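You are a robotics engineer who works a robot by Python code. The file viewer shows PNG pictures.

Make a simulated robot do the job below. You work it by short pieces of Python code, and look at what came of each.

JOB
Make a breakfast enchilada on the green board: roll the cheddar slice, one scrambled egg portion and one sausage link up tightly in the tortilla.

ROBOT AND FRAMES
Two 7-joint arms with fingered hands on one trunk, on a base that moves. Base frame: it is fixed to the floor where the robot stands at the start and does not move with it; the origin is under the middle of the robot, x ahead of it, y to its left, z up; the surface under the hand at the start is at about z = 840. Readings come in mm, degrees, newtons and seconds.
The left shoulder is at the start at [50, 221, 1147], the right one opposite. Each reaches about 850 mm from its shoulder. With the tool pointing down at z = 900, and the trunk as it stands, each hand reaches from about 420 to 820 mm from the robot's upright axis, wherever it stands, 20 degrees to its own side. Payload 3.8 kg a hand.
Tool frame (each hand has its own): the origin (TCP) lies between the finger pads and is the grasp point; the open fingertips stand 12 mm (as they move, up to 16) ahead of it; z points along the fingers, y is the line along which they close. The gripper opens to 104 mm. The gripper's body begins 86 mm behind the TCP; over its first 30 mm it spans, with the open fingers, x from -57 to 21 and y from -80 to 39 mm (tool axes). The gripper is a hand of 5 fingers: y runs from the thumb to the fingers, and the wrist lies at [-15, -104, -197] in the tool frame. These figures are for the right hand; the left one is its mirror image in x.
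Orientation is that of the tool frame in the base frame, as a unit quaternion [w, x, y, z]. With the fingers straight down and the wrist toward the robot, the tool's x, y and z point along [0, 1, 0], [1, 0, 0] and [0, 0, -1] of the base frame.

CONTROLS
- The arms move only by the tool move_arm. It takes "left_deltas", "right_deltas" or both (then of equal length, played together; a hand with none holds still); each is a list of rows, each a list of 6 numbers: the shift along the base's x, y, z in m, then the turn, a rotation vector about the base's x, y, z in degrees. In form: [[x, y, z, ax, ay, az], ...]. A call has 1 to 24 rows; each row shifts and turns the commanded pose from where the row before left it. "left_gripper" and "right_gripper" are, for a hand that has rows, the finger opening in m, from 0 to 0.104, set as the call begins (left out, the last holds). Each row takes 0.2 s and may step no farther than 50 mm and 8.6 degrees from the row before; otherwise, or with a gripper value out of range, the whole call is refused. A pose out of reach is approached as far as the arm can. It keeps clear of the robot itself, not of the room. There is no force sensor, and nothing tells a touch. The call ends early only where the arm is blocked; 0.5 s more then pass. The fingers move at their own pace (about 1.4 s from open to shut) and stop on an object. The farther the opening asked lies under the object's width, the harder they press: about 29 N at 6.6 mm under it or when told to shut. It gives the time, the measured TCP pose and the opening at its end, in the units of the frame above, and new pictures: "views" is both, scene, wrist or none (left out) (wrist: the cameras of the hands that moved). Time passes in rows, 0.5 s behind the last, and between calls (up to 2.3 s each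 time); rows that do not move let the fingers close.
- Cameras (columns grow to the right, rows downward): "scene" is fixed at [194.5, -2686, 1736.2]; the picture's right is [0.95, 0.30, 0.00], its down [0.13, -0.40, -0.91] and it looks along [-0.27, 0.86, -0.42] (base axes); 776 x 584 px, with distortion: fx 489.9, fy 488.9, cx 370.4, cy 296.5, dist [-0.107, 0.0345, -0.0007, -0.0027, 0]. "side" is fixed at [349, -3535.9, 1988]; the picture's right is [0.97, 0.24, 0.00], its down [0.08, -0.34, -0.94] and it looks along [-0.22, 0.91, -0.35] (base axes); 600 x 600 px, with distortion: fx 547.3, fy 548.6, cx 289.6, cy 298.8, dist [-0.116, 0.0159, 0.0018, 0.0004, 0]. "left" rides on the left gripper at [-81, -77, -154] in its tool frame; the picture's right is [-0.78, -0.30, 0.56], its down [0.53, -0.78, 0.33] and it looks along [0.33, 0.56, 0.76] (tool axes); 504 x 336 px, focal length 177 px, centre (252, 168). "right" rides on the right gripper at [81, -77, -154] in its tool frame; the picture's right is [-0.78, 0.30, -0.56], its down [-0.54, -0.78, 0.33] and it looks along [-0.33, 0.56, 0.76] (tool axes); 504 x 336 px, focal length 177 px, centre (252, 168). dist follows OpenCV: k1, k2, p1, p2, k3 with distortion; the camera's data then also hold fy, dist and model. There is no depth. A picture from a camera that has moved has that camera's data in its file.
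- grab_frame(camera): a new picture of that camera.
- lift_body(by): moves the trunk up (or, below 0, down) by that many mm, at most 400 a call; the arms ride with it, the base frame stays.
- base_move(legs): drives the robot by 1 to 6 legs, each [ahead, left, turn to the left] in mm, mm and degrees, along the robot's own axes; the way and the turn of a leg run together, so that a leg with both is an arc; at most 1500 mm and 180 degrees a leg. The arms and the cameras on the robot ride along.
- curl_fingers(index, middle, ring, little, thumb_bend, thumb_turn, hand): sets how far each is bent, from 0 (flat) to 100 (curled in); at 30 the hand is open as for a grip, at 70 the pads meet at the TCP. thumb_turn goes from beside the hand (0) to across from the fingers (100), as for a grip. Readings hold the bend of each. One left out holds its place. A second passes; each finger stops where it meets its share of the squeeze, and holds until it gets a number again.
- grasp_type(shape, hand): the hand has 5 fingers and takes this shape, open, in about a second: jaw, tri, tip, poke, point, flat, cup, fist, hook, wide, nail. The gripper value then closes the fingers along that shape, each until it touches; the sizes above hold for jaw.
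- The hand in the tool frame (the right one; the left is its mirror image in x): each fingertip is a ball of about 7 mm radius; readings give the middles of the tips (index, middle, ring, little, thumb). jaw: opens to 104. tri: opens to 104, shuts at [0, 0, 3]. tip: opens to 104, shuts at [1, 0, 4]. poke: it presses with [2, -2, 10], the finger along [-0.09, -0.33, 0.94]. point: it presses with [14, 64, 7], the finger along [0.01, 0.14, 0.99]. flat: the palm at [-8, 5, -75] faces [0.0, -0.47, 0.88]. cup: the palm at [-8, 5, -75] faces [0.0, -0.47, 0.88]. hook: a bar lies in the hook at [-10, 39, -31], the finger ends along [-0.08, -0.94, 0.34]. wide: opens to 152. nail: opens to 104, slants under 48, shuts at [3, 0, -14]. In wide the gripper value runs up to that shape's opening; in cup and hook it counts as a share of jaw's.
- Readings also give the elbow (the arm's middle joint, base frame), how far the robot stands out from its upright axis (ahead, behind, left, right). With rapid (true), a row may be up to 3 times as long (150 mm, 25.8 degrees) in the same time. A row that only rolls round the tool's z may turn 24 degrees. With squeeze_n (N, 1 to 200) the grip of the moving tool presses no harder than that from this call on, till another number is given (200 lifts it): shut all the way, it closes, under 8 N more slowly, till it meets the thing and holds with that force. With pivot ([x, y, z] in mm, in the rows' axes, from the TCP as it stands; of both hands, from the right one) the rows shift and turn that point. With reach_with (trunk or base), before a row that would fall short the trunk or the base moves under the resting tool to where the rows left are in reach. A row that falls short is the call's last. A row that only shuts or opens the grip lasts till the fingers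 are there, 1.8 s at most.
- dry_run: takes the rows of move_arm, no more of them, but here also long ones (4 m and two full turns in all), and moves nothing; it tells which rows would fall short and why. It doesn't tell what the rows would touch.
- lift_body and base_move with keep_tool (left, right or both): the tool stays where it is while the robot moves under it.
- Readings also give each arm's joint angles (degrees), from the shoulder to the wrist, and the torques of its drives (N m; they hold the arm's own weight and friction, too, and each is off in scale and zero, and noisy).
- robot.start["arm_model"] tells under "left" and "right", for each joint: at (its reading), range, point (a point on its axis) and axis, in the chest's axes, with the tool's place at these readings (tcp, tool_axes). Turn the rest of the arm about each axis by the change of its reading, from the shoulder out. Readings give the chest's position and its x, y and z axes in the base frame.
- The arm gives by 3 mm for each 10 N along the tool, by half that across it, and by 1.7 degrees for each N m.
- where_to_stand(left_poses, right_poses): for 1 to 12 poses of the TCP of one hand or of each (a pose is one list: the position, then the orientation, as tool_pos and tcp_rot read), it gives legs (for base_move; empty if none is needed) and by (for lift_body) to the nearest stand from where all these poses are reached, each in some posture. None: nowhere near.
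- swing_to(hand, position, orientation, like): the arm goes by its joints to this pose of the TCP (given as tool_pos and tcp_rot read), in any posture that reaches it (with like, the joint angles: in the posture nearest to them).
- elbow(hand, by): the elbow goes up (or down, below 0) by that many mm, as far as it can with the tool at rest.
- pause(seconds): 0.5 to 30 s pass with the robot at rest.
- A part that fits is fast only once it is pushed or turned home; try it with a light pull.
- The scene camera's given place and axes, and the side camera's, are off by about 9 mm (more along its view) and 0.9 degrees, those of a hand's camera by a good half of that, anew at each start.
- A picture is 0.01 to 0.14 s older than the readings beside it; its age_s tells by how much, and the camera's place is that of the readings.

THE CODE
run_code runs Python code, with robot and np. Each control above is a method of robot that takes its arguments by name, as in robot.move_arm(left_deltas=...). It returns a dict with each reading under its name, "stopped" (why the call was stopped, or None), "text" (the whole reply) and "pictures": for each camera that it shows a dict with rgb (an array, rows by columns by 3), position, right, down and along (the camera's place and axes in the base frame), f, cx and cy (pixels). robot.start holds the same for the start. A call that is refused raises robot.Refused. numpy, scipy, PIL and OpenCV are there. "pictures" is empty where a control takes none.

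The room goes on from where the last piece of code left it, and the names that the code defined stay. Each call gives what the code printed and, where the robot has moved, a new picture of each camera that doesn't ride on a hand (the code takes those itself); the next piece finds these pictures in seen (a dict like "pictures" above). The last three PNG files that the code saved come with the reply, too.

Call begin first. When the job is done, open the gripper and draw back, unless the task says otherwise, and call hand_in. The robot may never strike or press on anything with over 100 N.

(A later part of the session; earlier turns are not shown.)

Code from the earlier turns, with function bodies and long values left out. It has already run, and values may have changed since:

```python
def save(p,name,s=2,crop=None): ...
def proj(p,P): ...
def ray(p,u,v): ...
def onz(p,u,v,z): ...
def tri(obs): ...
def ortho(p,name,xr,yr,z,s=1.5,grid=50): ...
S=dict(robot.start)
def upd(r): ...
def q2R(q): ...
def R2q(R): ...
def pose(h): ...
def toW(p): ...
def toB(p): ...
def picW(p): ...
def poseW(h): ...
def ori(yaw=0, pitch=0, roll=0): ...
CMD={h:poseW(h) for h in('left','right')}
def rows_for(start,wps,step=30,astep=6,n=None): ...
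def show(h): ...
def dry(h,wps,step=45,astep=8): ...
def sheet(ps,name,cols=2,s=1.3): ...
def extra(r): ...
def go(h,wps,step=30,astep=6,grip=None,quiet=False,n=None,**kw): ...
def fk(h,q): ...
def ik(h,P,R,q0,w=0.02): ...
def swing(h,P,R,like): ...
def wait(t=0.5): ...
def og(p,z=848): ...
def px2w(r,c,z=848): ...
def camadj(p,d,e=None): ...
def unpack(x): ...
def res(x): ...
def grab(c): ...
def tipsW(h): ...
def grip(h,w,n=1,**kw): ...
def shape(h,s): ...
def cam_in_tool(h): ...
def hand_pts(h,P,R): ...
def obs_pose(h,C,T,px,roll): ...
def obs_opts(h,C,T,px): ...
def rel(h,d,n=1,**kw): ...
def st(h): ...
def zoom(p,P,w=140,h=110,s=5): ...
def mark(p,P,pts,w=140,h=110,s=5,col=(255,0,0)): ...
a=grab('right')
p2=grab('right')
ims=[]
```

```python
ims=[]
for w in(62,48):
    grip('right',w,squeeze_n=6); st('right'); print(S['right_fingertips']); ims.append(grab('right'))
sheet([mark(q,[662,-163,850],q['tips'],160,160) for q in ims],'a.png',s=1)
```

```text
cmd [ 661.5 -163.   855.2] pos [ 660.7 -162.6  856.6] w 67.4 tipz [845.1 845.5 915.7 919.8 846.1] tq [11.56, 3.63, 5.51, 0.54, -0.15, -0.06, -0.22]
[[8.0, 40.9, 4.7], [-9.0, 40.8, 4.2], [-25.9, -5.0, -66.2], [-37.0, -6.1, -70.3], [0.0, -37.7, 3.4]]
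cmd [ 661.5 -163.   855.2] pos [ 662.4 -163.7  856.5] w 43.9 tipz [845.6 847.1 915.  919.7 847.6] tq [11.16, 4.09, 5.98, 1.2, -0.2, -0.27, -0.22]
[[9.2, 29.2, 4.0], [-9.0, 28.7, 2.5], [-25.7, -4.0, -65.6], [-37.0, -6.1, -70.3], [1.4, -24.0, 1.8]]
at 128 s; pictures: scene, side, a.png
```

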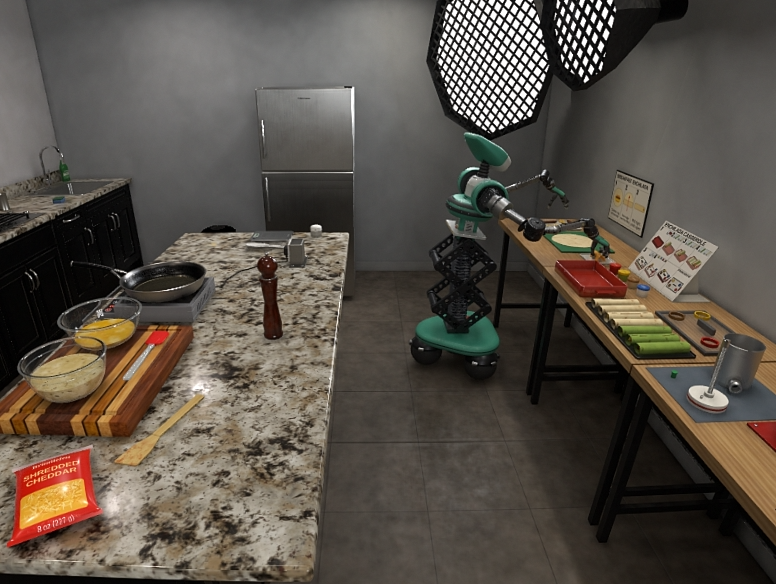

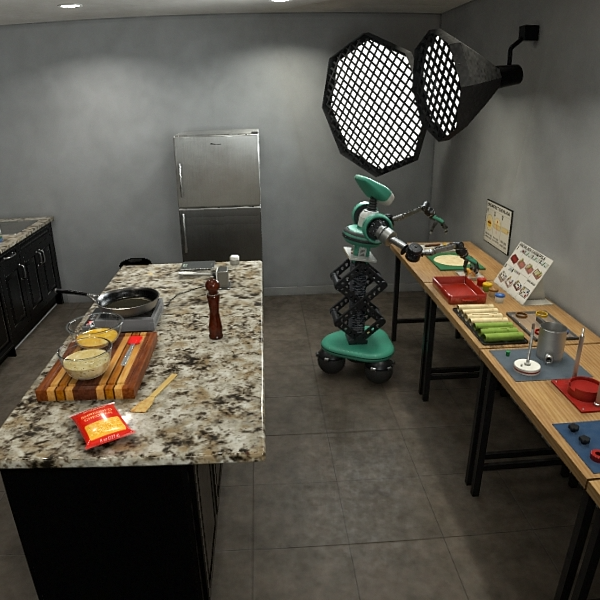

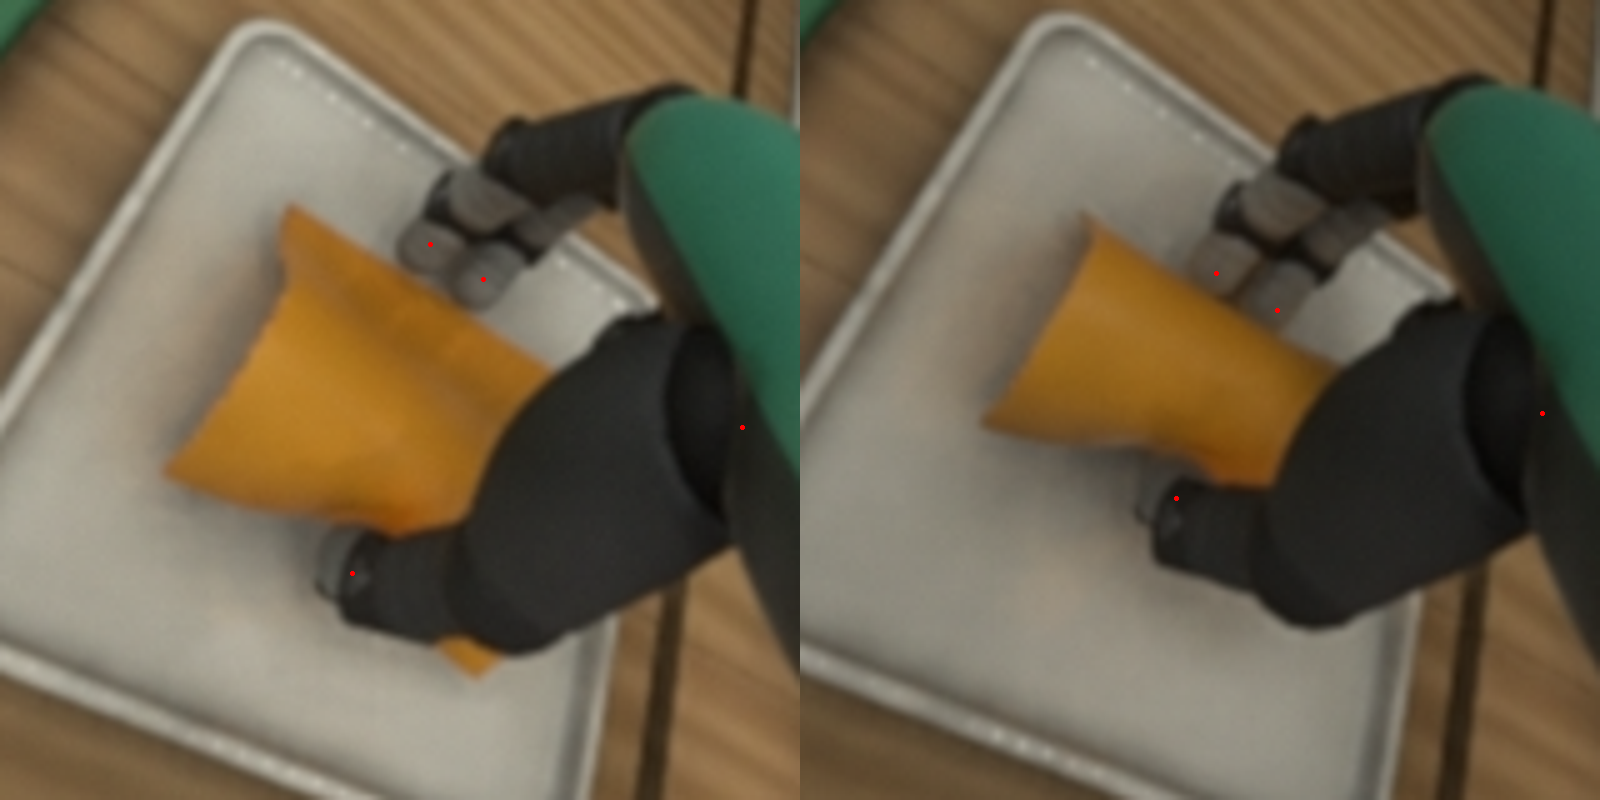

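```python
ims=[]
rel('right',[0,0,1.5])
grip('right',30,squeeze_n=4); st('right'); print(S['right_fingertips']); ims.append(grab('right'))
rel('right',[0,0,15],n=5); st('right'); ims.append(grab('right'))
sheet([mark(q,[662,-163,850],q['tips'],160,160) for q in ims],'a.png',s=1)
```

```text
cmd [ 661.5 -163.   856.7] pos [ 660.6 -164.1  856.2] w 34.7 tipz [845.  846.2 909.5 914.9 845.7] tq [13.28, 3.85, 6.67, 0.91, -0.31, 0.33, -0.24]
[[8.7, 26.5, 4.2], [-8.3, 23.9, 3.0], [-25.7, -6.5, -60.4], [-36.6, -7.1, -65.8], [-0.6, -22.2, 3.5]]
cmd [ 661.5 -163.   871.7] pos [ 661.9 -163.6  870.1] w 28.3 tipz [859.3 860.2 919.6 925.9 860.7] tq [15.57, 4.33, 8.33, 1.91, -0.39, 0.52, -0.13]
at 132 s; pictures: scene, side, a.png
```

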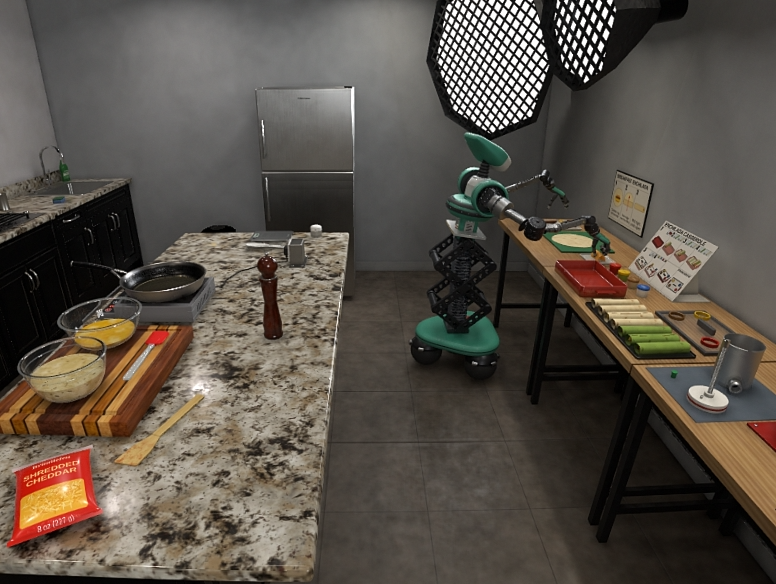

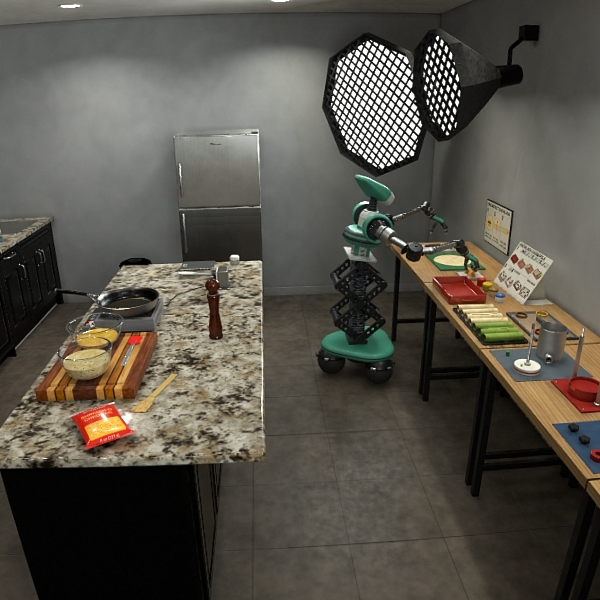

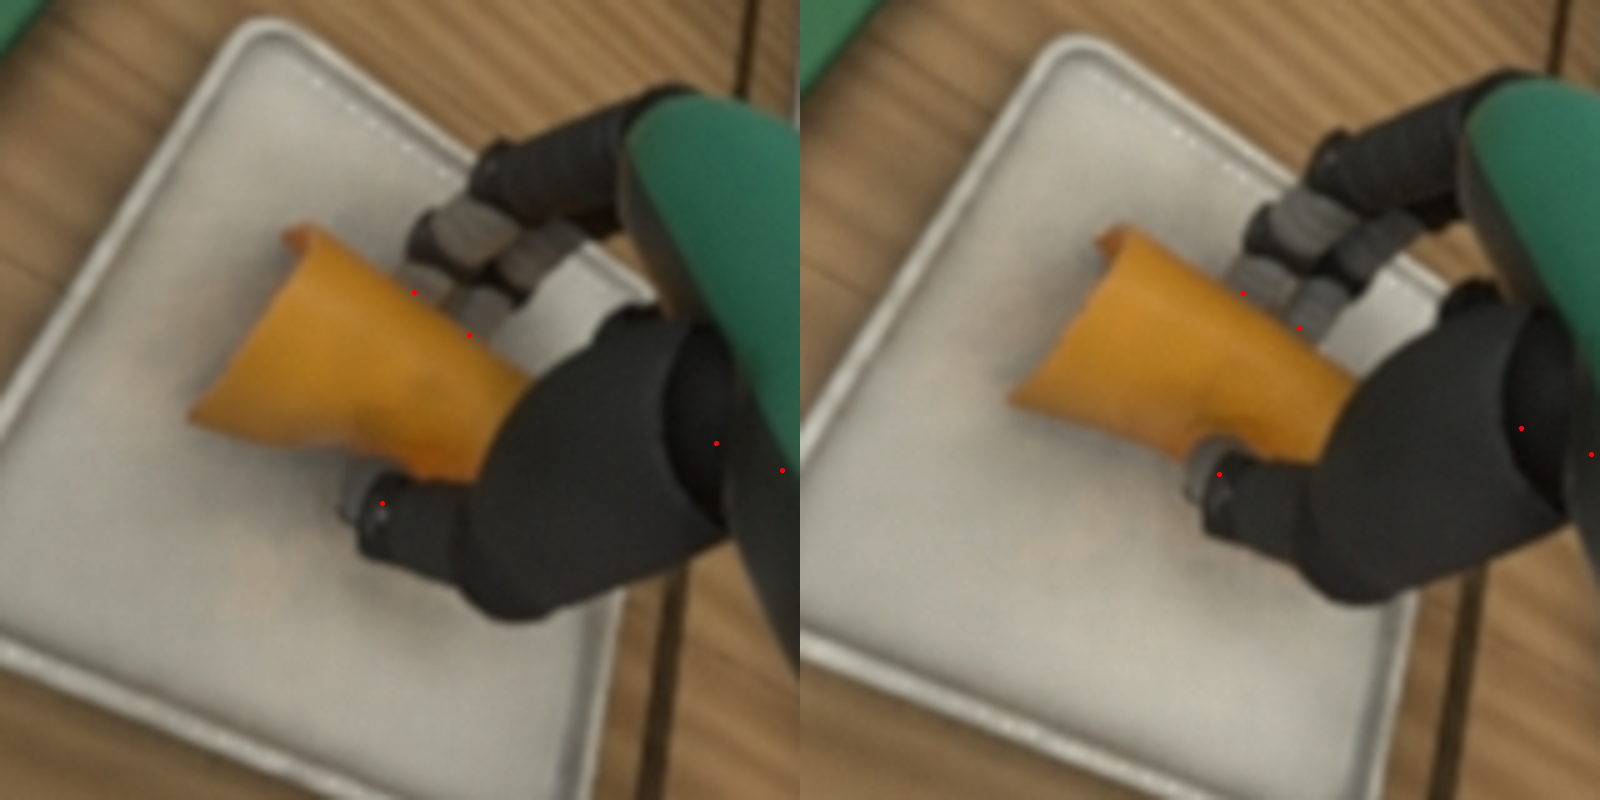

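```python
ims=[]
rel('right',[0,0,-6],n=3)
grip('right',16,squeeze_n=3); st('right'); print(S['right_fingertips']); ims.append(grab('right'))
grip('right',0,squeeze_n=3); st('right'); print(S['right_fingertips']); ims.append(grab('right'))
rel('right',[0,0,15],n=5); st('right'); ims.append(grab('right'))
sheet([mark(q,q['tool'][0],q['tips'],130,130,4) for q in ims],'a.png',s=1,cols=3)
```

```text
cmd [ 661.5 -163.   865.7] pos [ 662.7 -165.   865.1] w 23.5 tipz [854.3 854.9 918.4 923.  855.6] tq [15.26, 4.07, 8.32, 1.8, -0.37, 0.6, -0.16]
[[8.1, 19.2, 3.8], [-9.1, 18.2, 3.2], [-24.8, -7.3, -60.3], [-35.8, -8.1, -64.9], [-0.4, -16.5, 2.5]]
cmd [ 661.5 -163.   865.7] pos [ 662.7 -165.1  865.1] w 20.5 tipz [854.4 854.7 917.2 924.4 855.7] tq [15.22, 3.93, 8.22, 1.78, -0.35, 0.57, -0.15]
[[7.6, 16.4, 3.7], [-9.2, 17.0, 3.4], [-24.7, -6.7, -59.1], [-35.7, -7.3, -66.3], [-0.2, -13.7, 2.4]]
cmd [ 661.5 -163.   880.7] pos [ 662.1 -164.5  879.4] w 12.4 tipz [868.2 868.  932.3 938.5 870.2] tq [15.79, 3.37, 8.36, 1.81, -0.39, 0.61, -0.14]
at 135 s; pictures: scene, side, a.png
```

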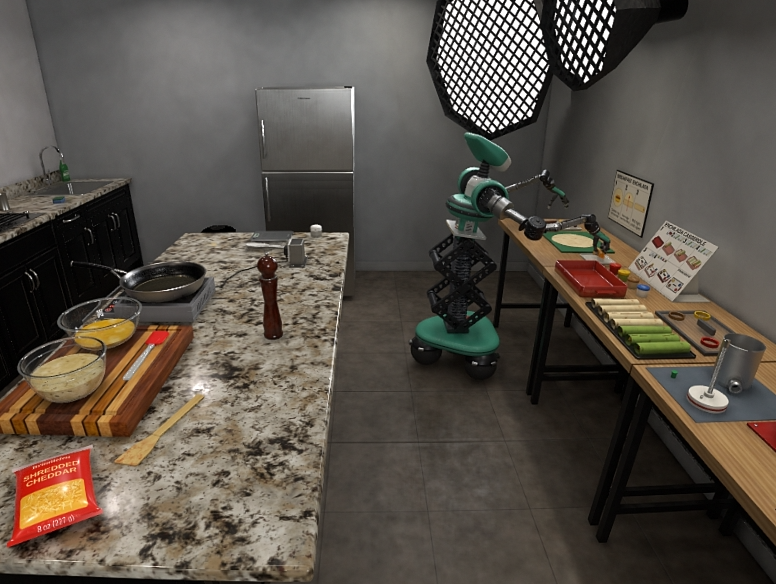

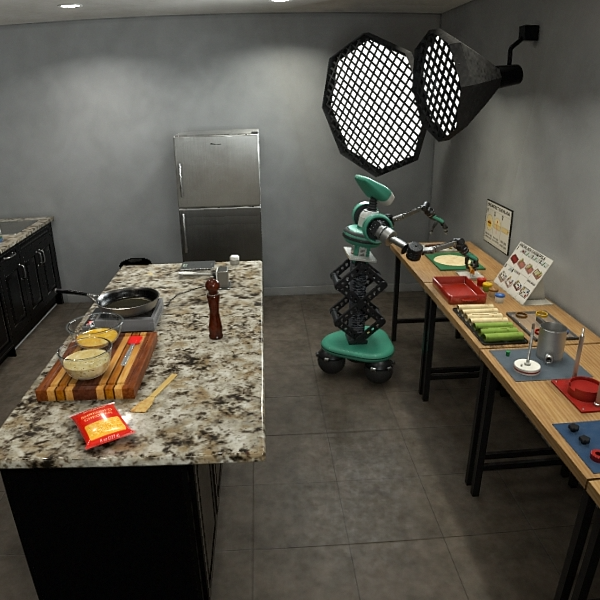

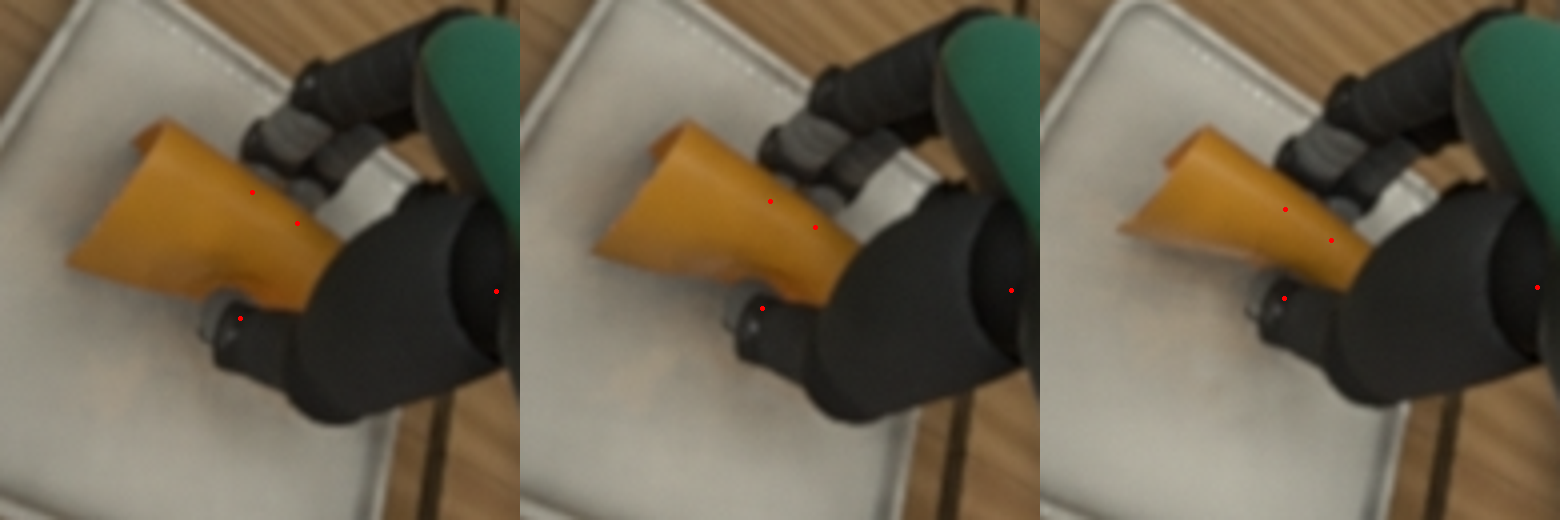

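```python
ims=[]
wait(0.5); st('right')
rel('right',[0,0,25],n=5); st('right'); ims.append(grab('right'))
sheet([mark(q,q['tool'][0],q['tips'],160,160,4) for q in ims],'a.png',s=1,cols=1)
```

```text
cmd [ 661.5 -163.   880.7] pos [ 662.2 -164.4  879.4] w 11.8 tipz [869.2 869.6 932.3 938.4 870.4] tq [15.29, 3.69, 8.39, 1.82, -0.37, 0.62, -0.15]
cmd [ 661.5 -163.   905.7] pos [ 661.8 -163.5  904.8] w 11.4 tipz [894.6 895.  957.7 963.8 895.5] tq [15.57, 3.63, 8.44, 2.0, -0.32, 0.5, -0.15]
at 138 s; pictures: scene, side, a.png
```

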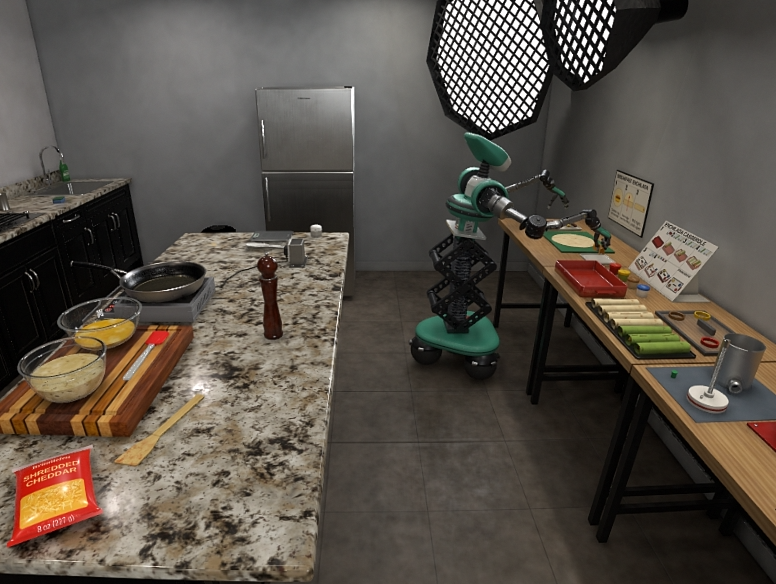

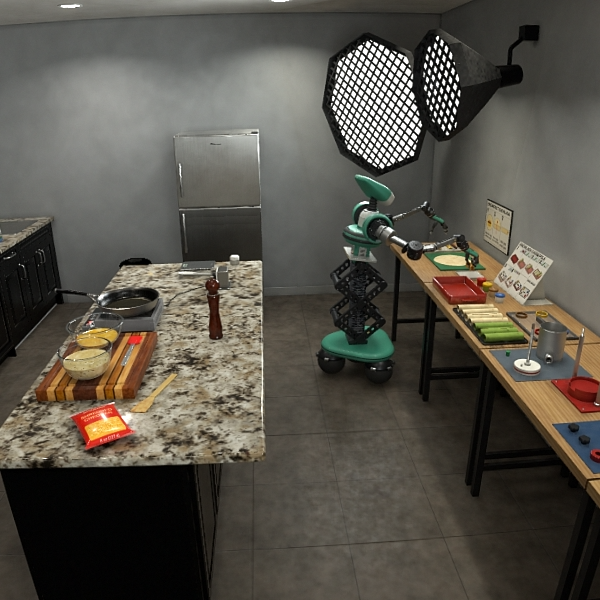

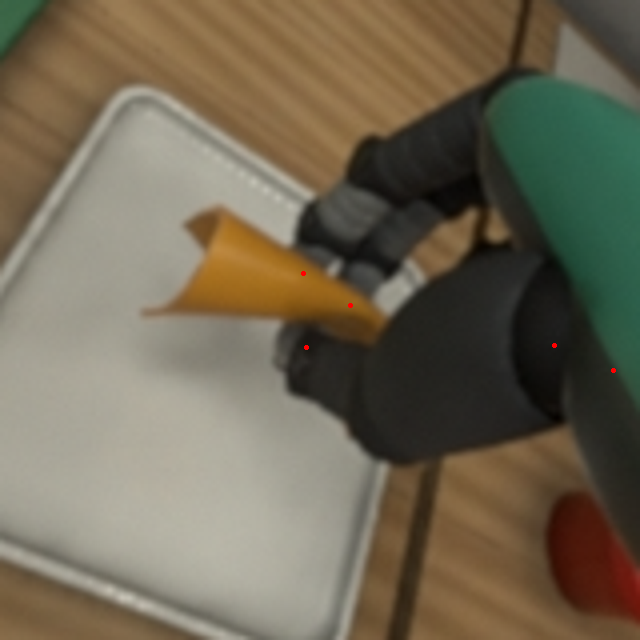

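```python
go('left',([620,370,930],ori(yaw=-35)),step=40)
go('right',([626,143,905],ori()),step=15)
go('right',([626,143,878],ori()),step=6); st('right')
a=grab('right');b=grab('left')
sheet([mark(q,poseW('right')[0],a['tips'],160,160,5) for q in (a,b)],'a.png',s=1)
```

```text
left pos [622.7 370.7 928. ] err [ 2.7  0.7 -2. ] rot err [0.3 0.1 0. ] grip 103.5 q [63.4, 42.9, -41.3, 84.0, 67.4, -72.1, -9.7] elb [ 245.  551. 1035.]
right pos [625.7 142.4 903.1] err [-0.3 -0.6 -1.9] rot err [-0.1  0.1 -0.1] grip 11.4 q [72.9, 15.0, -62.6, 80.0, 31.6, -82.2, 54.0] elb [ 318. -125. 1038.]
right pos [626.8 143.7 877.5] err [ 0.8  0.7 -0.5] rot err [-0.1  0.1 -0.1] grip 11.4 q [71.5, 15.2, -64.7, 78.6, 30.8, -79.0, 55.2] elb [ 314. -123. 1030.]
cmd [626. 143. 878.] pos [626.8 143.7 877.5] w 11.4 tipz [867.3 867.7 930.4 936.6 868.2] tq [16.78, -1.04, 7.67, 2.62, -0.75, 0.29, -0.13]
at 147 s; pictures: scene, side, a.png
```

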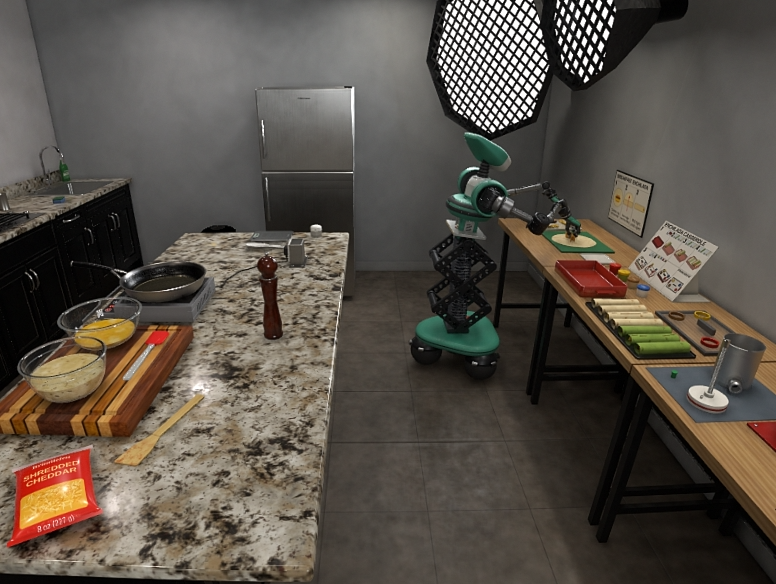

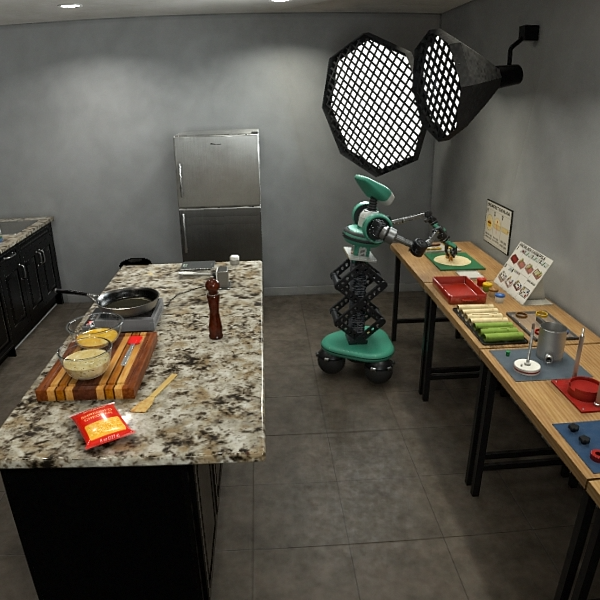

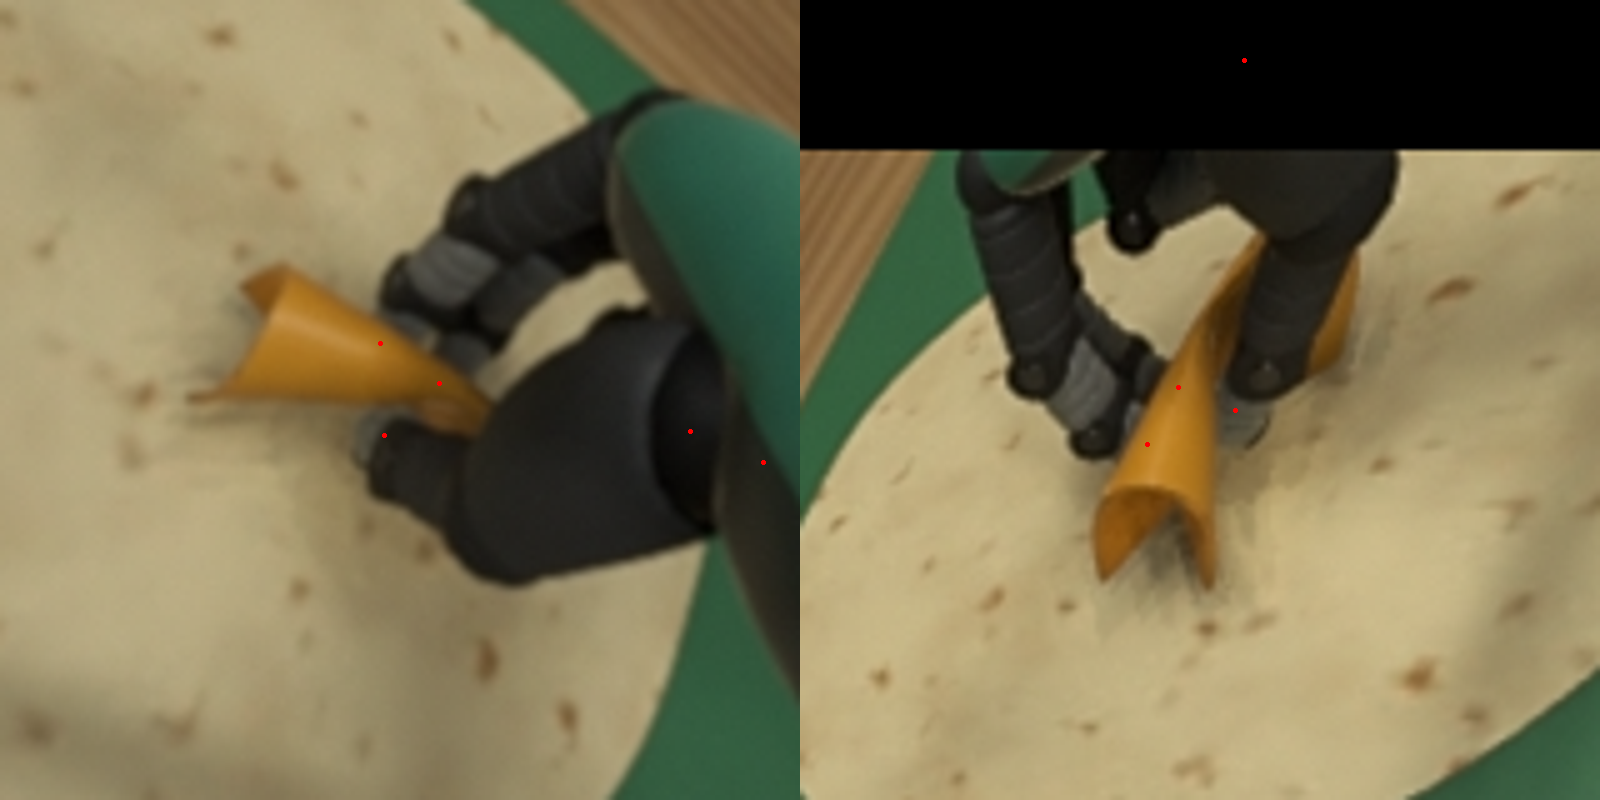

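```python
grip('right',100,squeeze_n=20); wait(1); st('right')
a=grab('right');b=grab('left')
sheet([mark(q,poseW('right')[0]-[0,0,15],a['tips'],160,160,5) for q in (a,b)],'a.png',s=1)
```

```text
cmd [626. 143. 878.] pos [626.8 143.6 877.8] w 96.5 tipz [868.  866.7 926.1 932.7 869.6] tq [16.43, -1.13, 7.5, 2.35, -0.74, 0.32, -0.15]
at 149 s; pictures: scene, side, a.png
```

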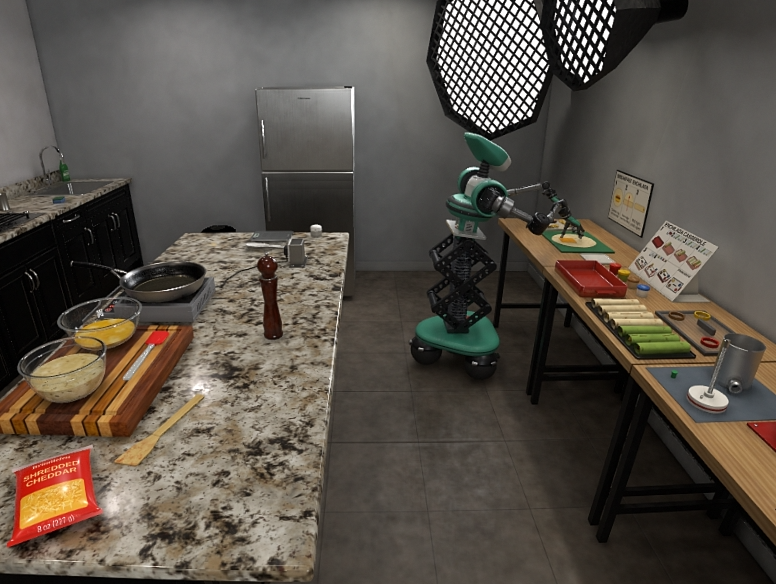

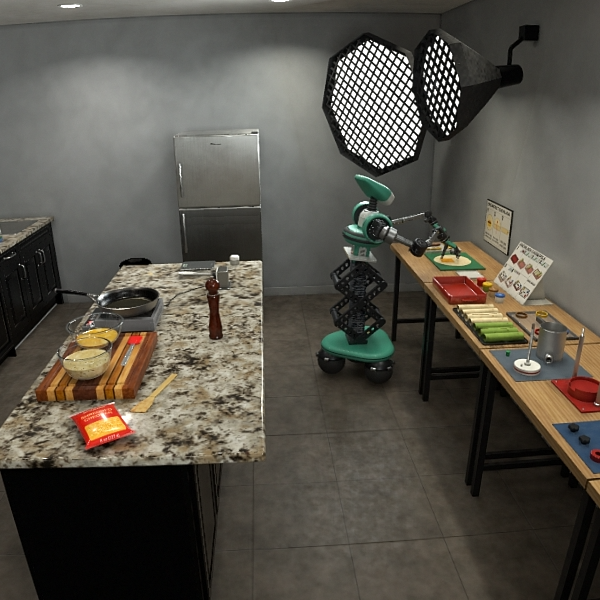

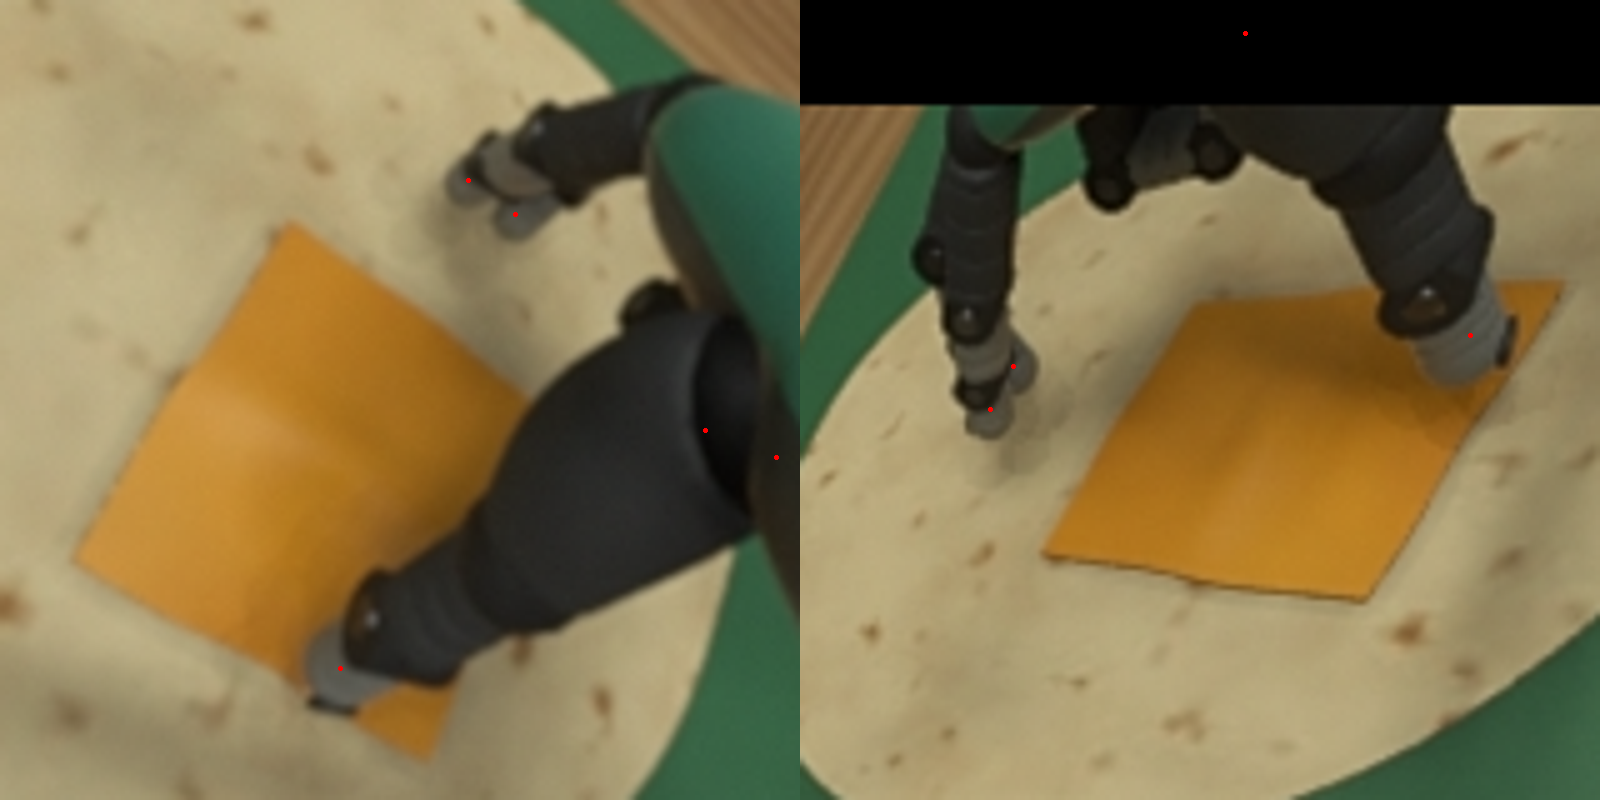

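```python
rel('right',[0,0,50],n=3)
go('right',([620,-50,930],ori(yaw=30)),step=40); wait()
a=grab('right')
tr=[]
for P,R in [([620,580,950],ori(yaw=-20)),([720,620,940],ori(yaw=0)),([700,620,930],ori(yaw=-30))]:
    go('left',(P,R),step=45,astep=8); wait(); tr.append(grab('left'))
ortho(a,'a.png',(480,840),(-70,370),853,2.2,grid=20)
sheet([ortho(p,None,(490,840),(370,630),852,2,grid=20) for p in tr],'b.png',cols=3,s=1)
```

```text
right pos [619.5 -53.5 928.8] err [-0.5 -3.5 -1.2] rot err [ 0.  -0.2 -0. ] grip 96.5 q [67.0, 45.0, -49.4, 87.8, 65.9, -68.2, 2.0] elb [ 252. -263. 1048.]
left pos [620.7 581.1 946. ] err [ 0.7  1.1 -4. ] rot err [-0.3  0.  -0.3] grip 103.6 q [62.4, 54.8, -31.6, 68.6, 73.8, -72.4, -21.5] elb [ 210.  599. 1064.]
EXTRA ['left hand out of reach, approached as far as the arm can: row 3 (row 3: the arm is stretched; short by 6.0 mm and 1.0 degrees)']
left pos [715.5 619.  937.2] err [0. 0. 0.] rot err [0. 0. 0.] grip 103.6 q [90.0, 30.6, -40.8, 15.5, 58.7, -59.8, -24.2] elb [ 311.  502. 1132.]
Traceback (most recent call last):
  File "code26", line 7, in <module>
    go('left',(P,R),step=45,astep=8); wait(); tr.append(grab('left'))
    ~~^^^^^^^^^^^^^^^^^^^^^^^^^^^^^^
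  File "code7", line 14, in go
    CMD[h]=poseW(h); show(h); raise RuntimeError('move ended early')
                              ^^^^^^^^^^^^^^^^^^^^^^^^^^^^^^^^^^^^^^
RuntimeError: move ended early
at 156 s; pictures: scene, side
```

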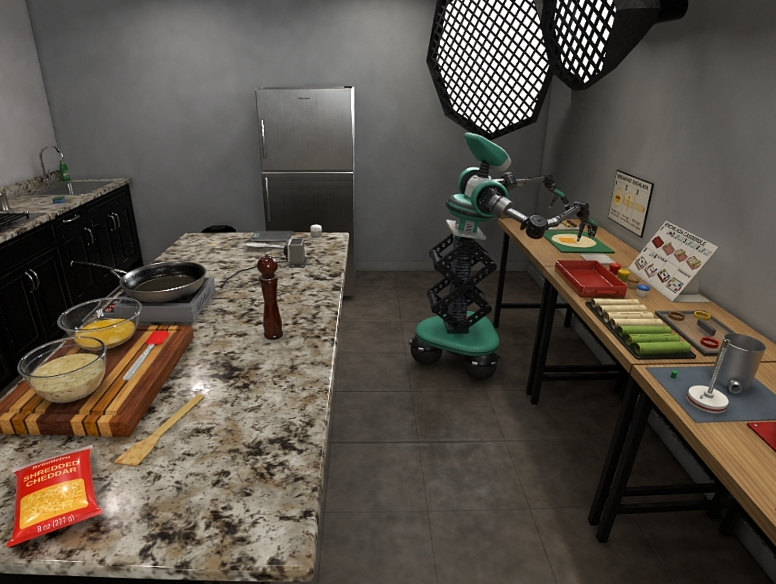

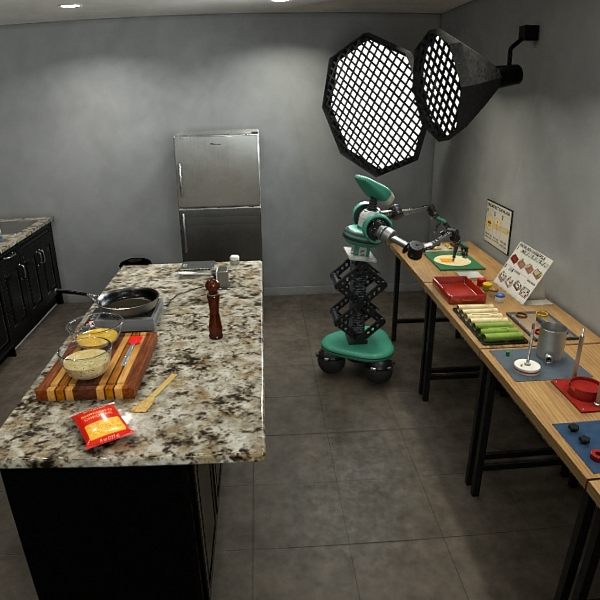

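```python
wait(); tr.append(grab('left'))
go('left',([620,620,920],ori(yaw=-40)),step=45,astep=8); wait(); tr.append(grab('left'))
ortho(a,'a.png',(480,840),(-70,370),853,2.2,grid=20)
sheet([ortho(p,None,(490,840),(370,630),853,2,grid=20) for p in tr],'b.png',cols=3,s=1)
sheet(tr[1:],'c.png',s=1.6)
```

```text
left pos [620.9 619.4 922.8] err [ 0.9 -0.6  2.8] rot err [-0.  -0.4 -0.3] grip 103.6 q [71.8, 47.0, -29.5, 42.4, 79.1, -81.2, -58.5] elb [ 247.  574. 1078.]
at 158 s; pictures: scene, side, a.png, b.png, c.png
```

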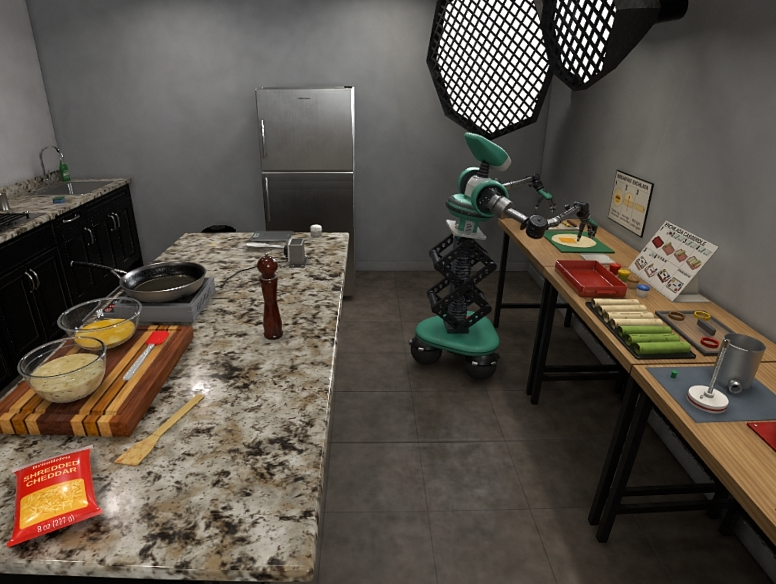

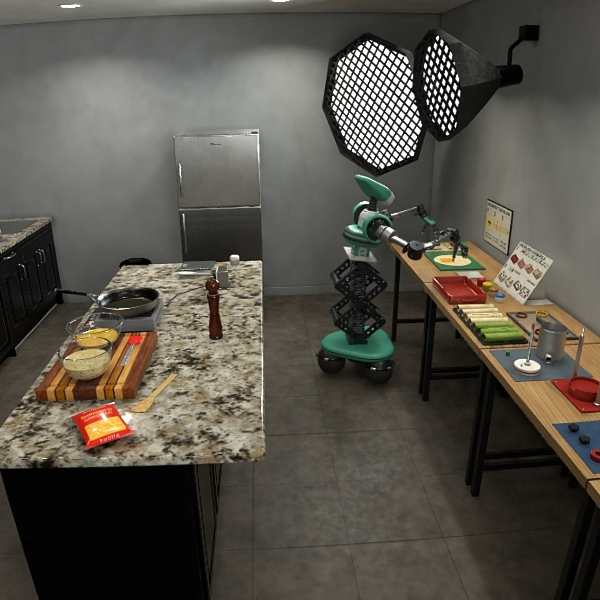

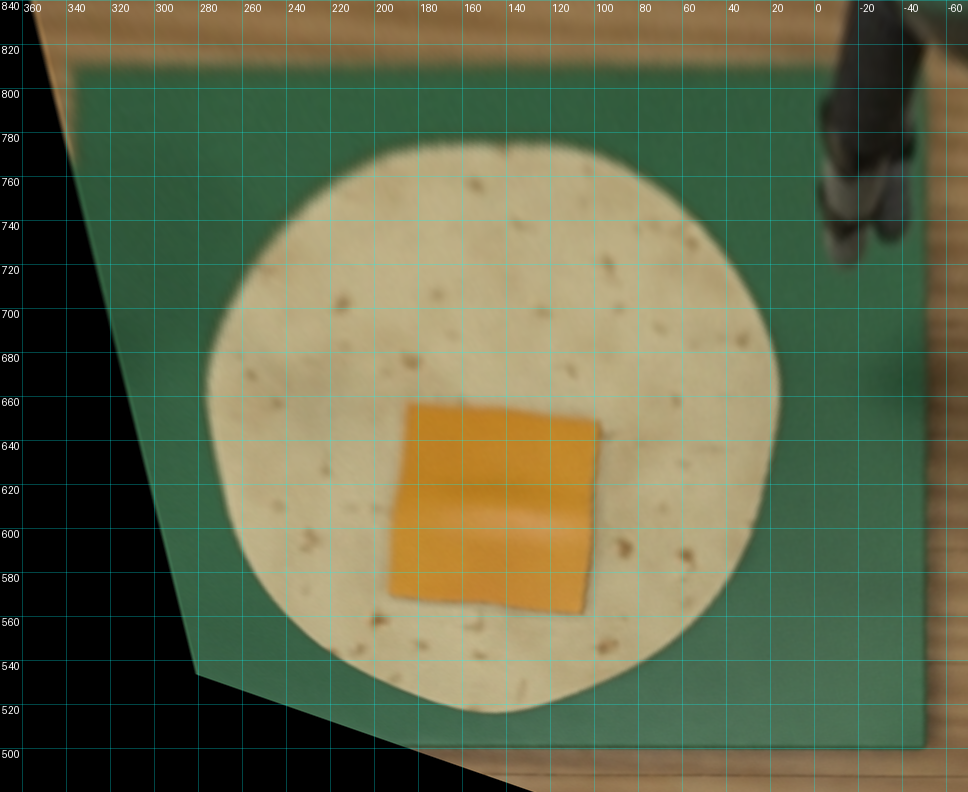

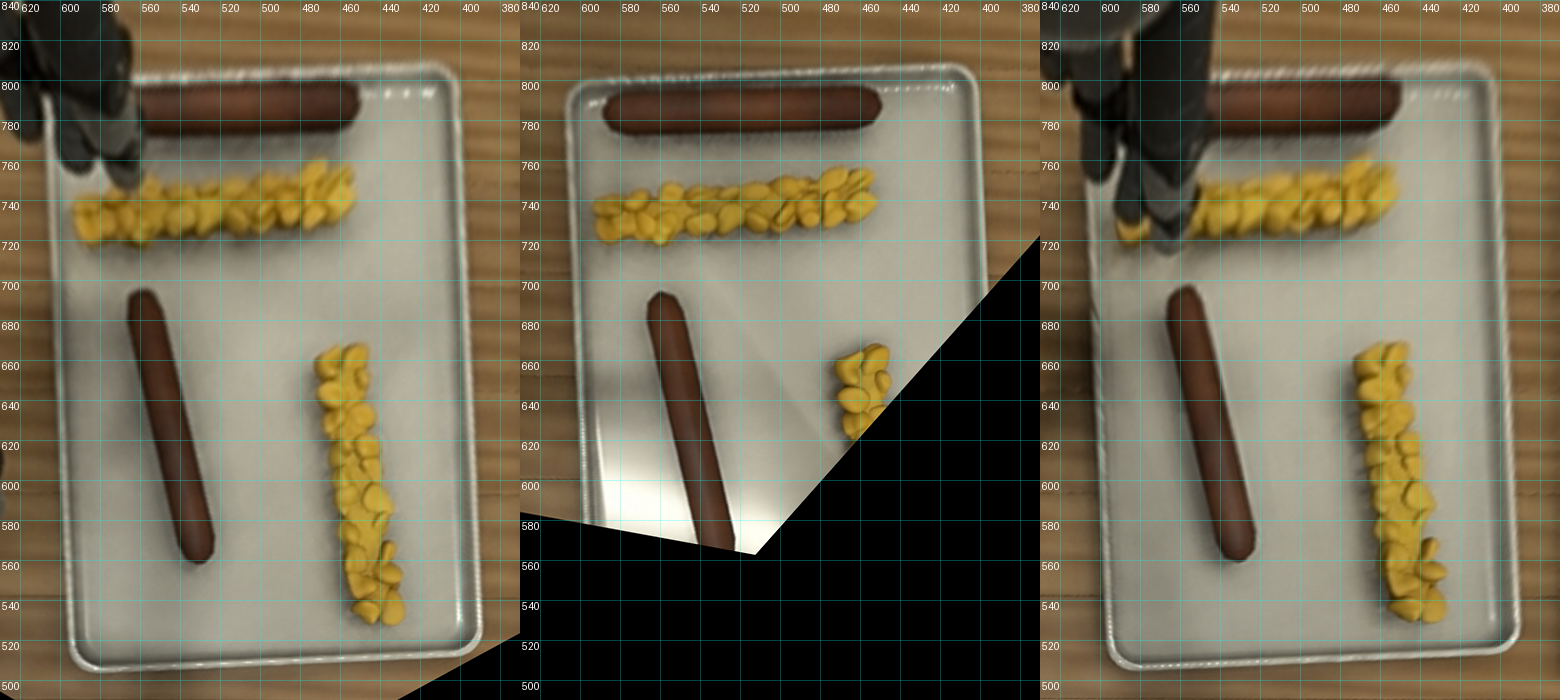

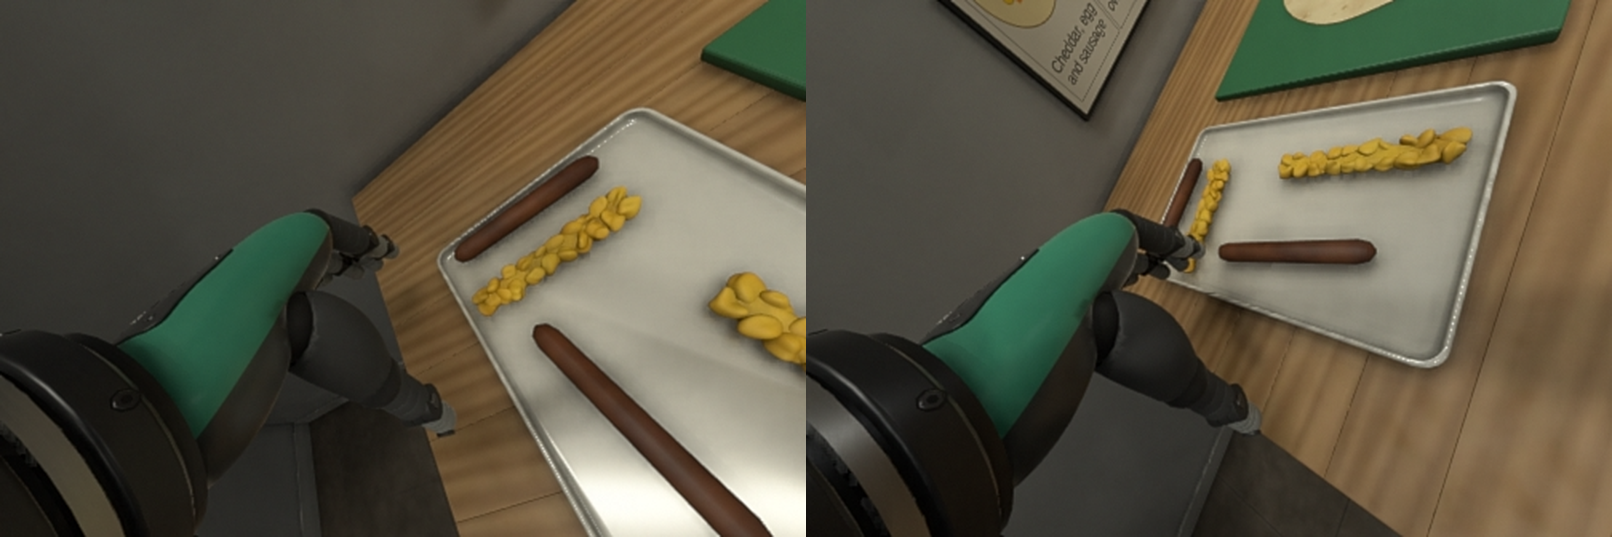

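```python
qL=np.array([63,42,-41,84,67,-72,-9.])
for P,R in [([598,452,860],ori(yaw=-82.5)),([627,545,860],ori(yaw=-78.4)),([738,522,860],ori(yaw=-5)),([635,146,875],ori()),([627,545,860],ori(yaw=-78.4,pitch=-15))]:
    q,e=ik('left',np.array(P,float),R,qL); print(P,np.round(q),round(e,1))
dry('left',[([598,452,920],ori(yaw=-82.5)),([598,452,860],ori(yaw=-82.5))])
dry('left',[([627,545,920],ori(yaw=-78.4)),([627,545,860],ori(yaw=-78.4))])
print(S['stands out'])
sheet([zoom(tr[2],[598,452,853],160,80,6),zoom(tr[0],[598,452,853],160,140,5)],'a.png',s=1)
```

```text
[598, 452, 860] [ 67.  36. -36.  50.  85. -92. -81.] 0.0
[627, 545, 860] [  84.   29.  -35.   11.   77.  -90. -102.] 12.0
[738, 522, 860] [ 80.  26. -45.  25.  59. -53. -16.] 0.1
[635, 146, 875] [ 66.   9. -56.  74.  23. -80.  49.] 0.0
[627, 545, 860] [ 87.  25. -43.  11.  69. -89. -96.] 3.5
every row is in reach
left fingertips at the last pose, as now bent (base frame): [[455.0, 553.0, 860.0], [471.0, 559.0, 859.0], [487.0, 565.0, 863.0], [499.0, 574.0, 882.0], [412.0, 662.0, 861.0]]
left hand would fall short: row 1, 2 (row 1: the arm is stretched; short by 27.0 mm and 14.0 degrees; the last pose is in reach with the trunk moved by -50.0 mm; with reach_with the robot looks for a place from which the rows are in reach)
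left fingertips at the last pose, as now bent (base frame): [[459.0, 652.0, 860.0], [475.0, 659.0, 859.0], [490.0, 666.0, 863.0], [502.0, 676.0, 882.0], [408.0, 757.0, 861.0]]
[704.0, 350.0, 609.0, 492.0]
at 158 s; pictures: scene, side, a.png
```

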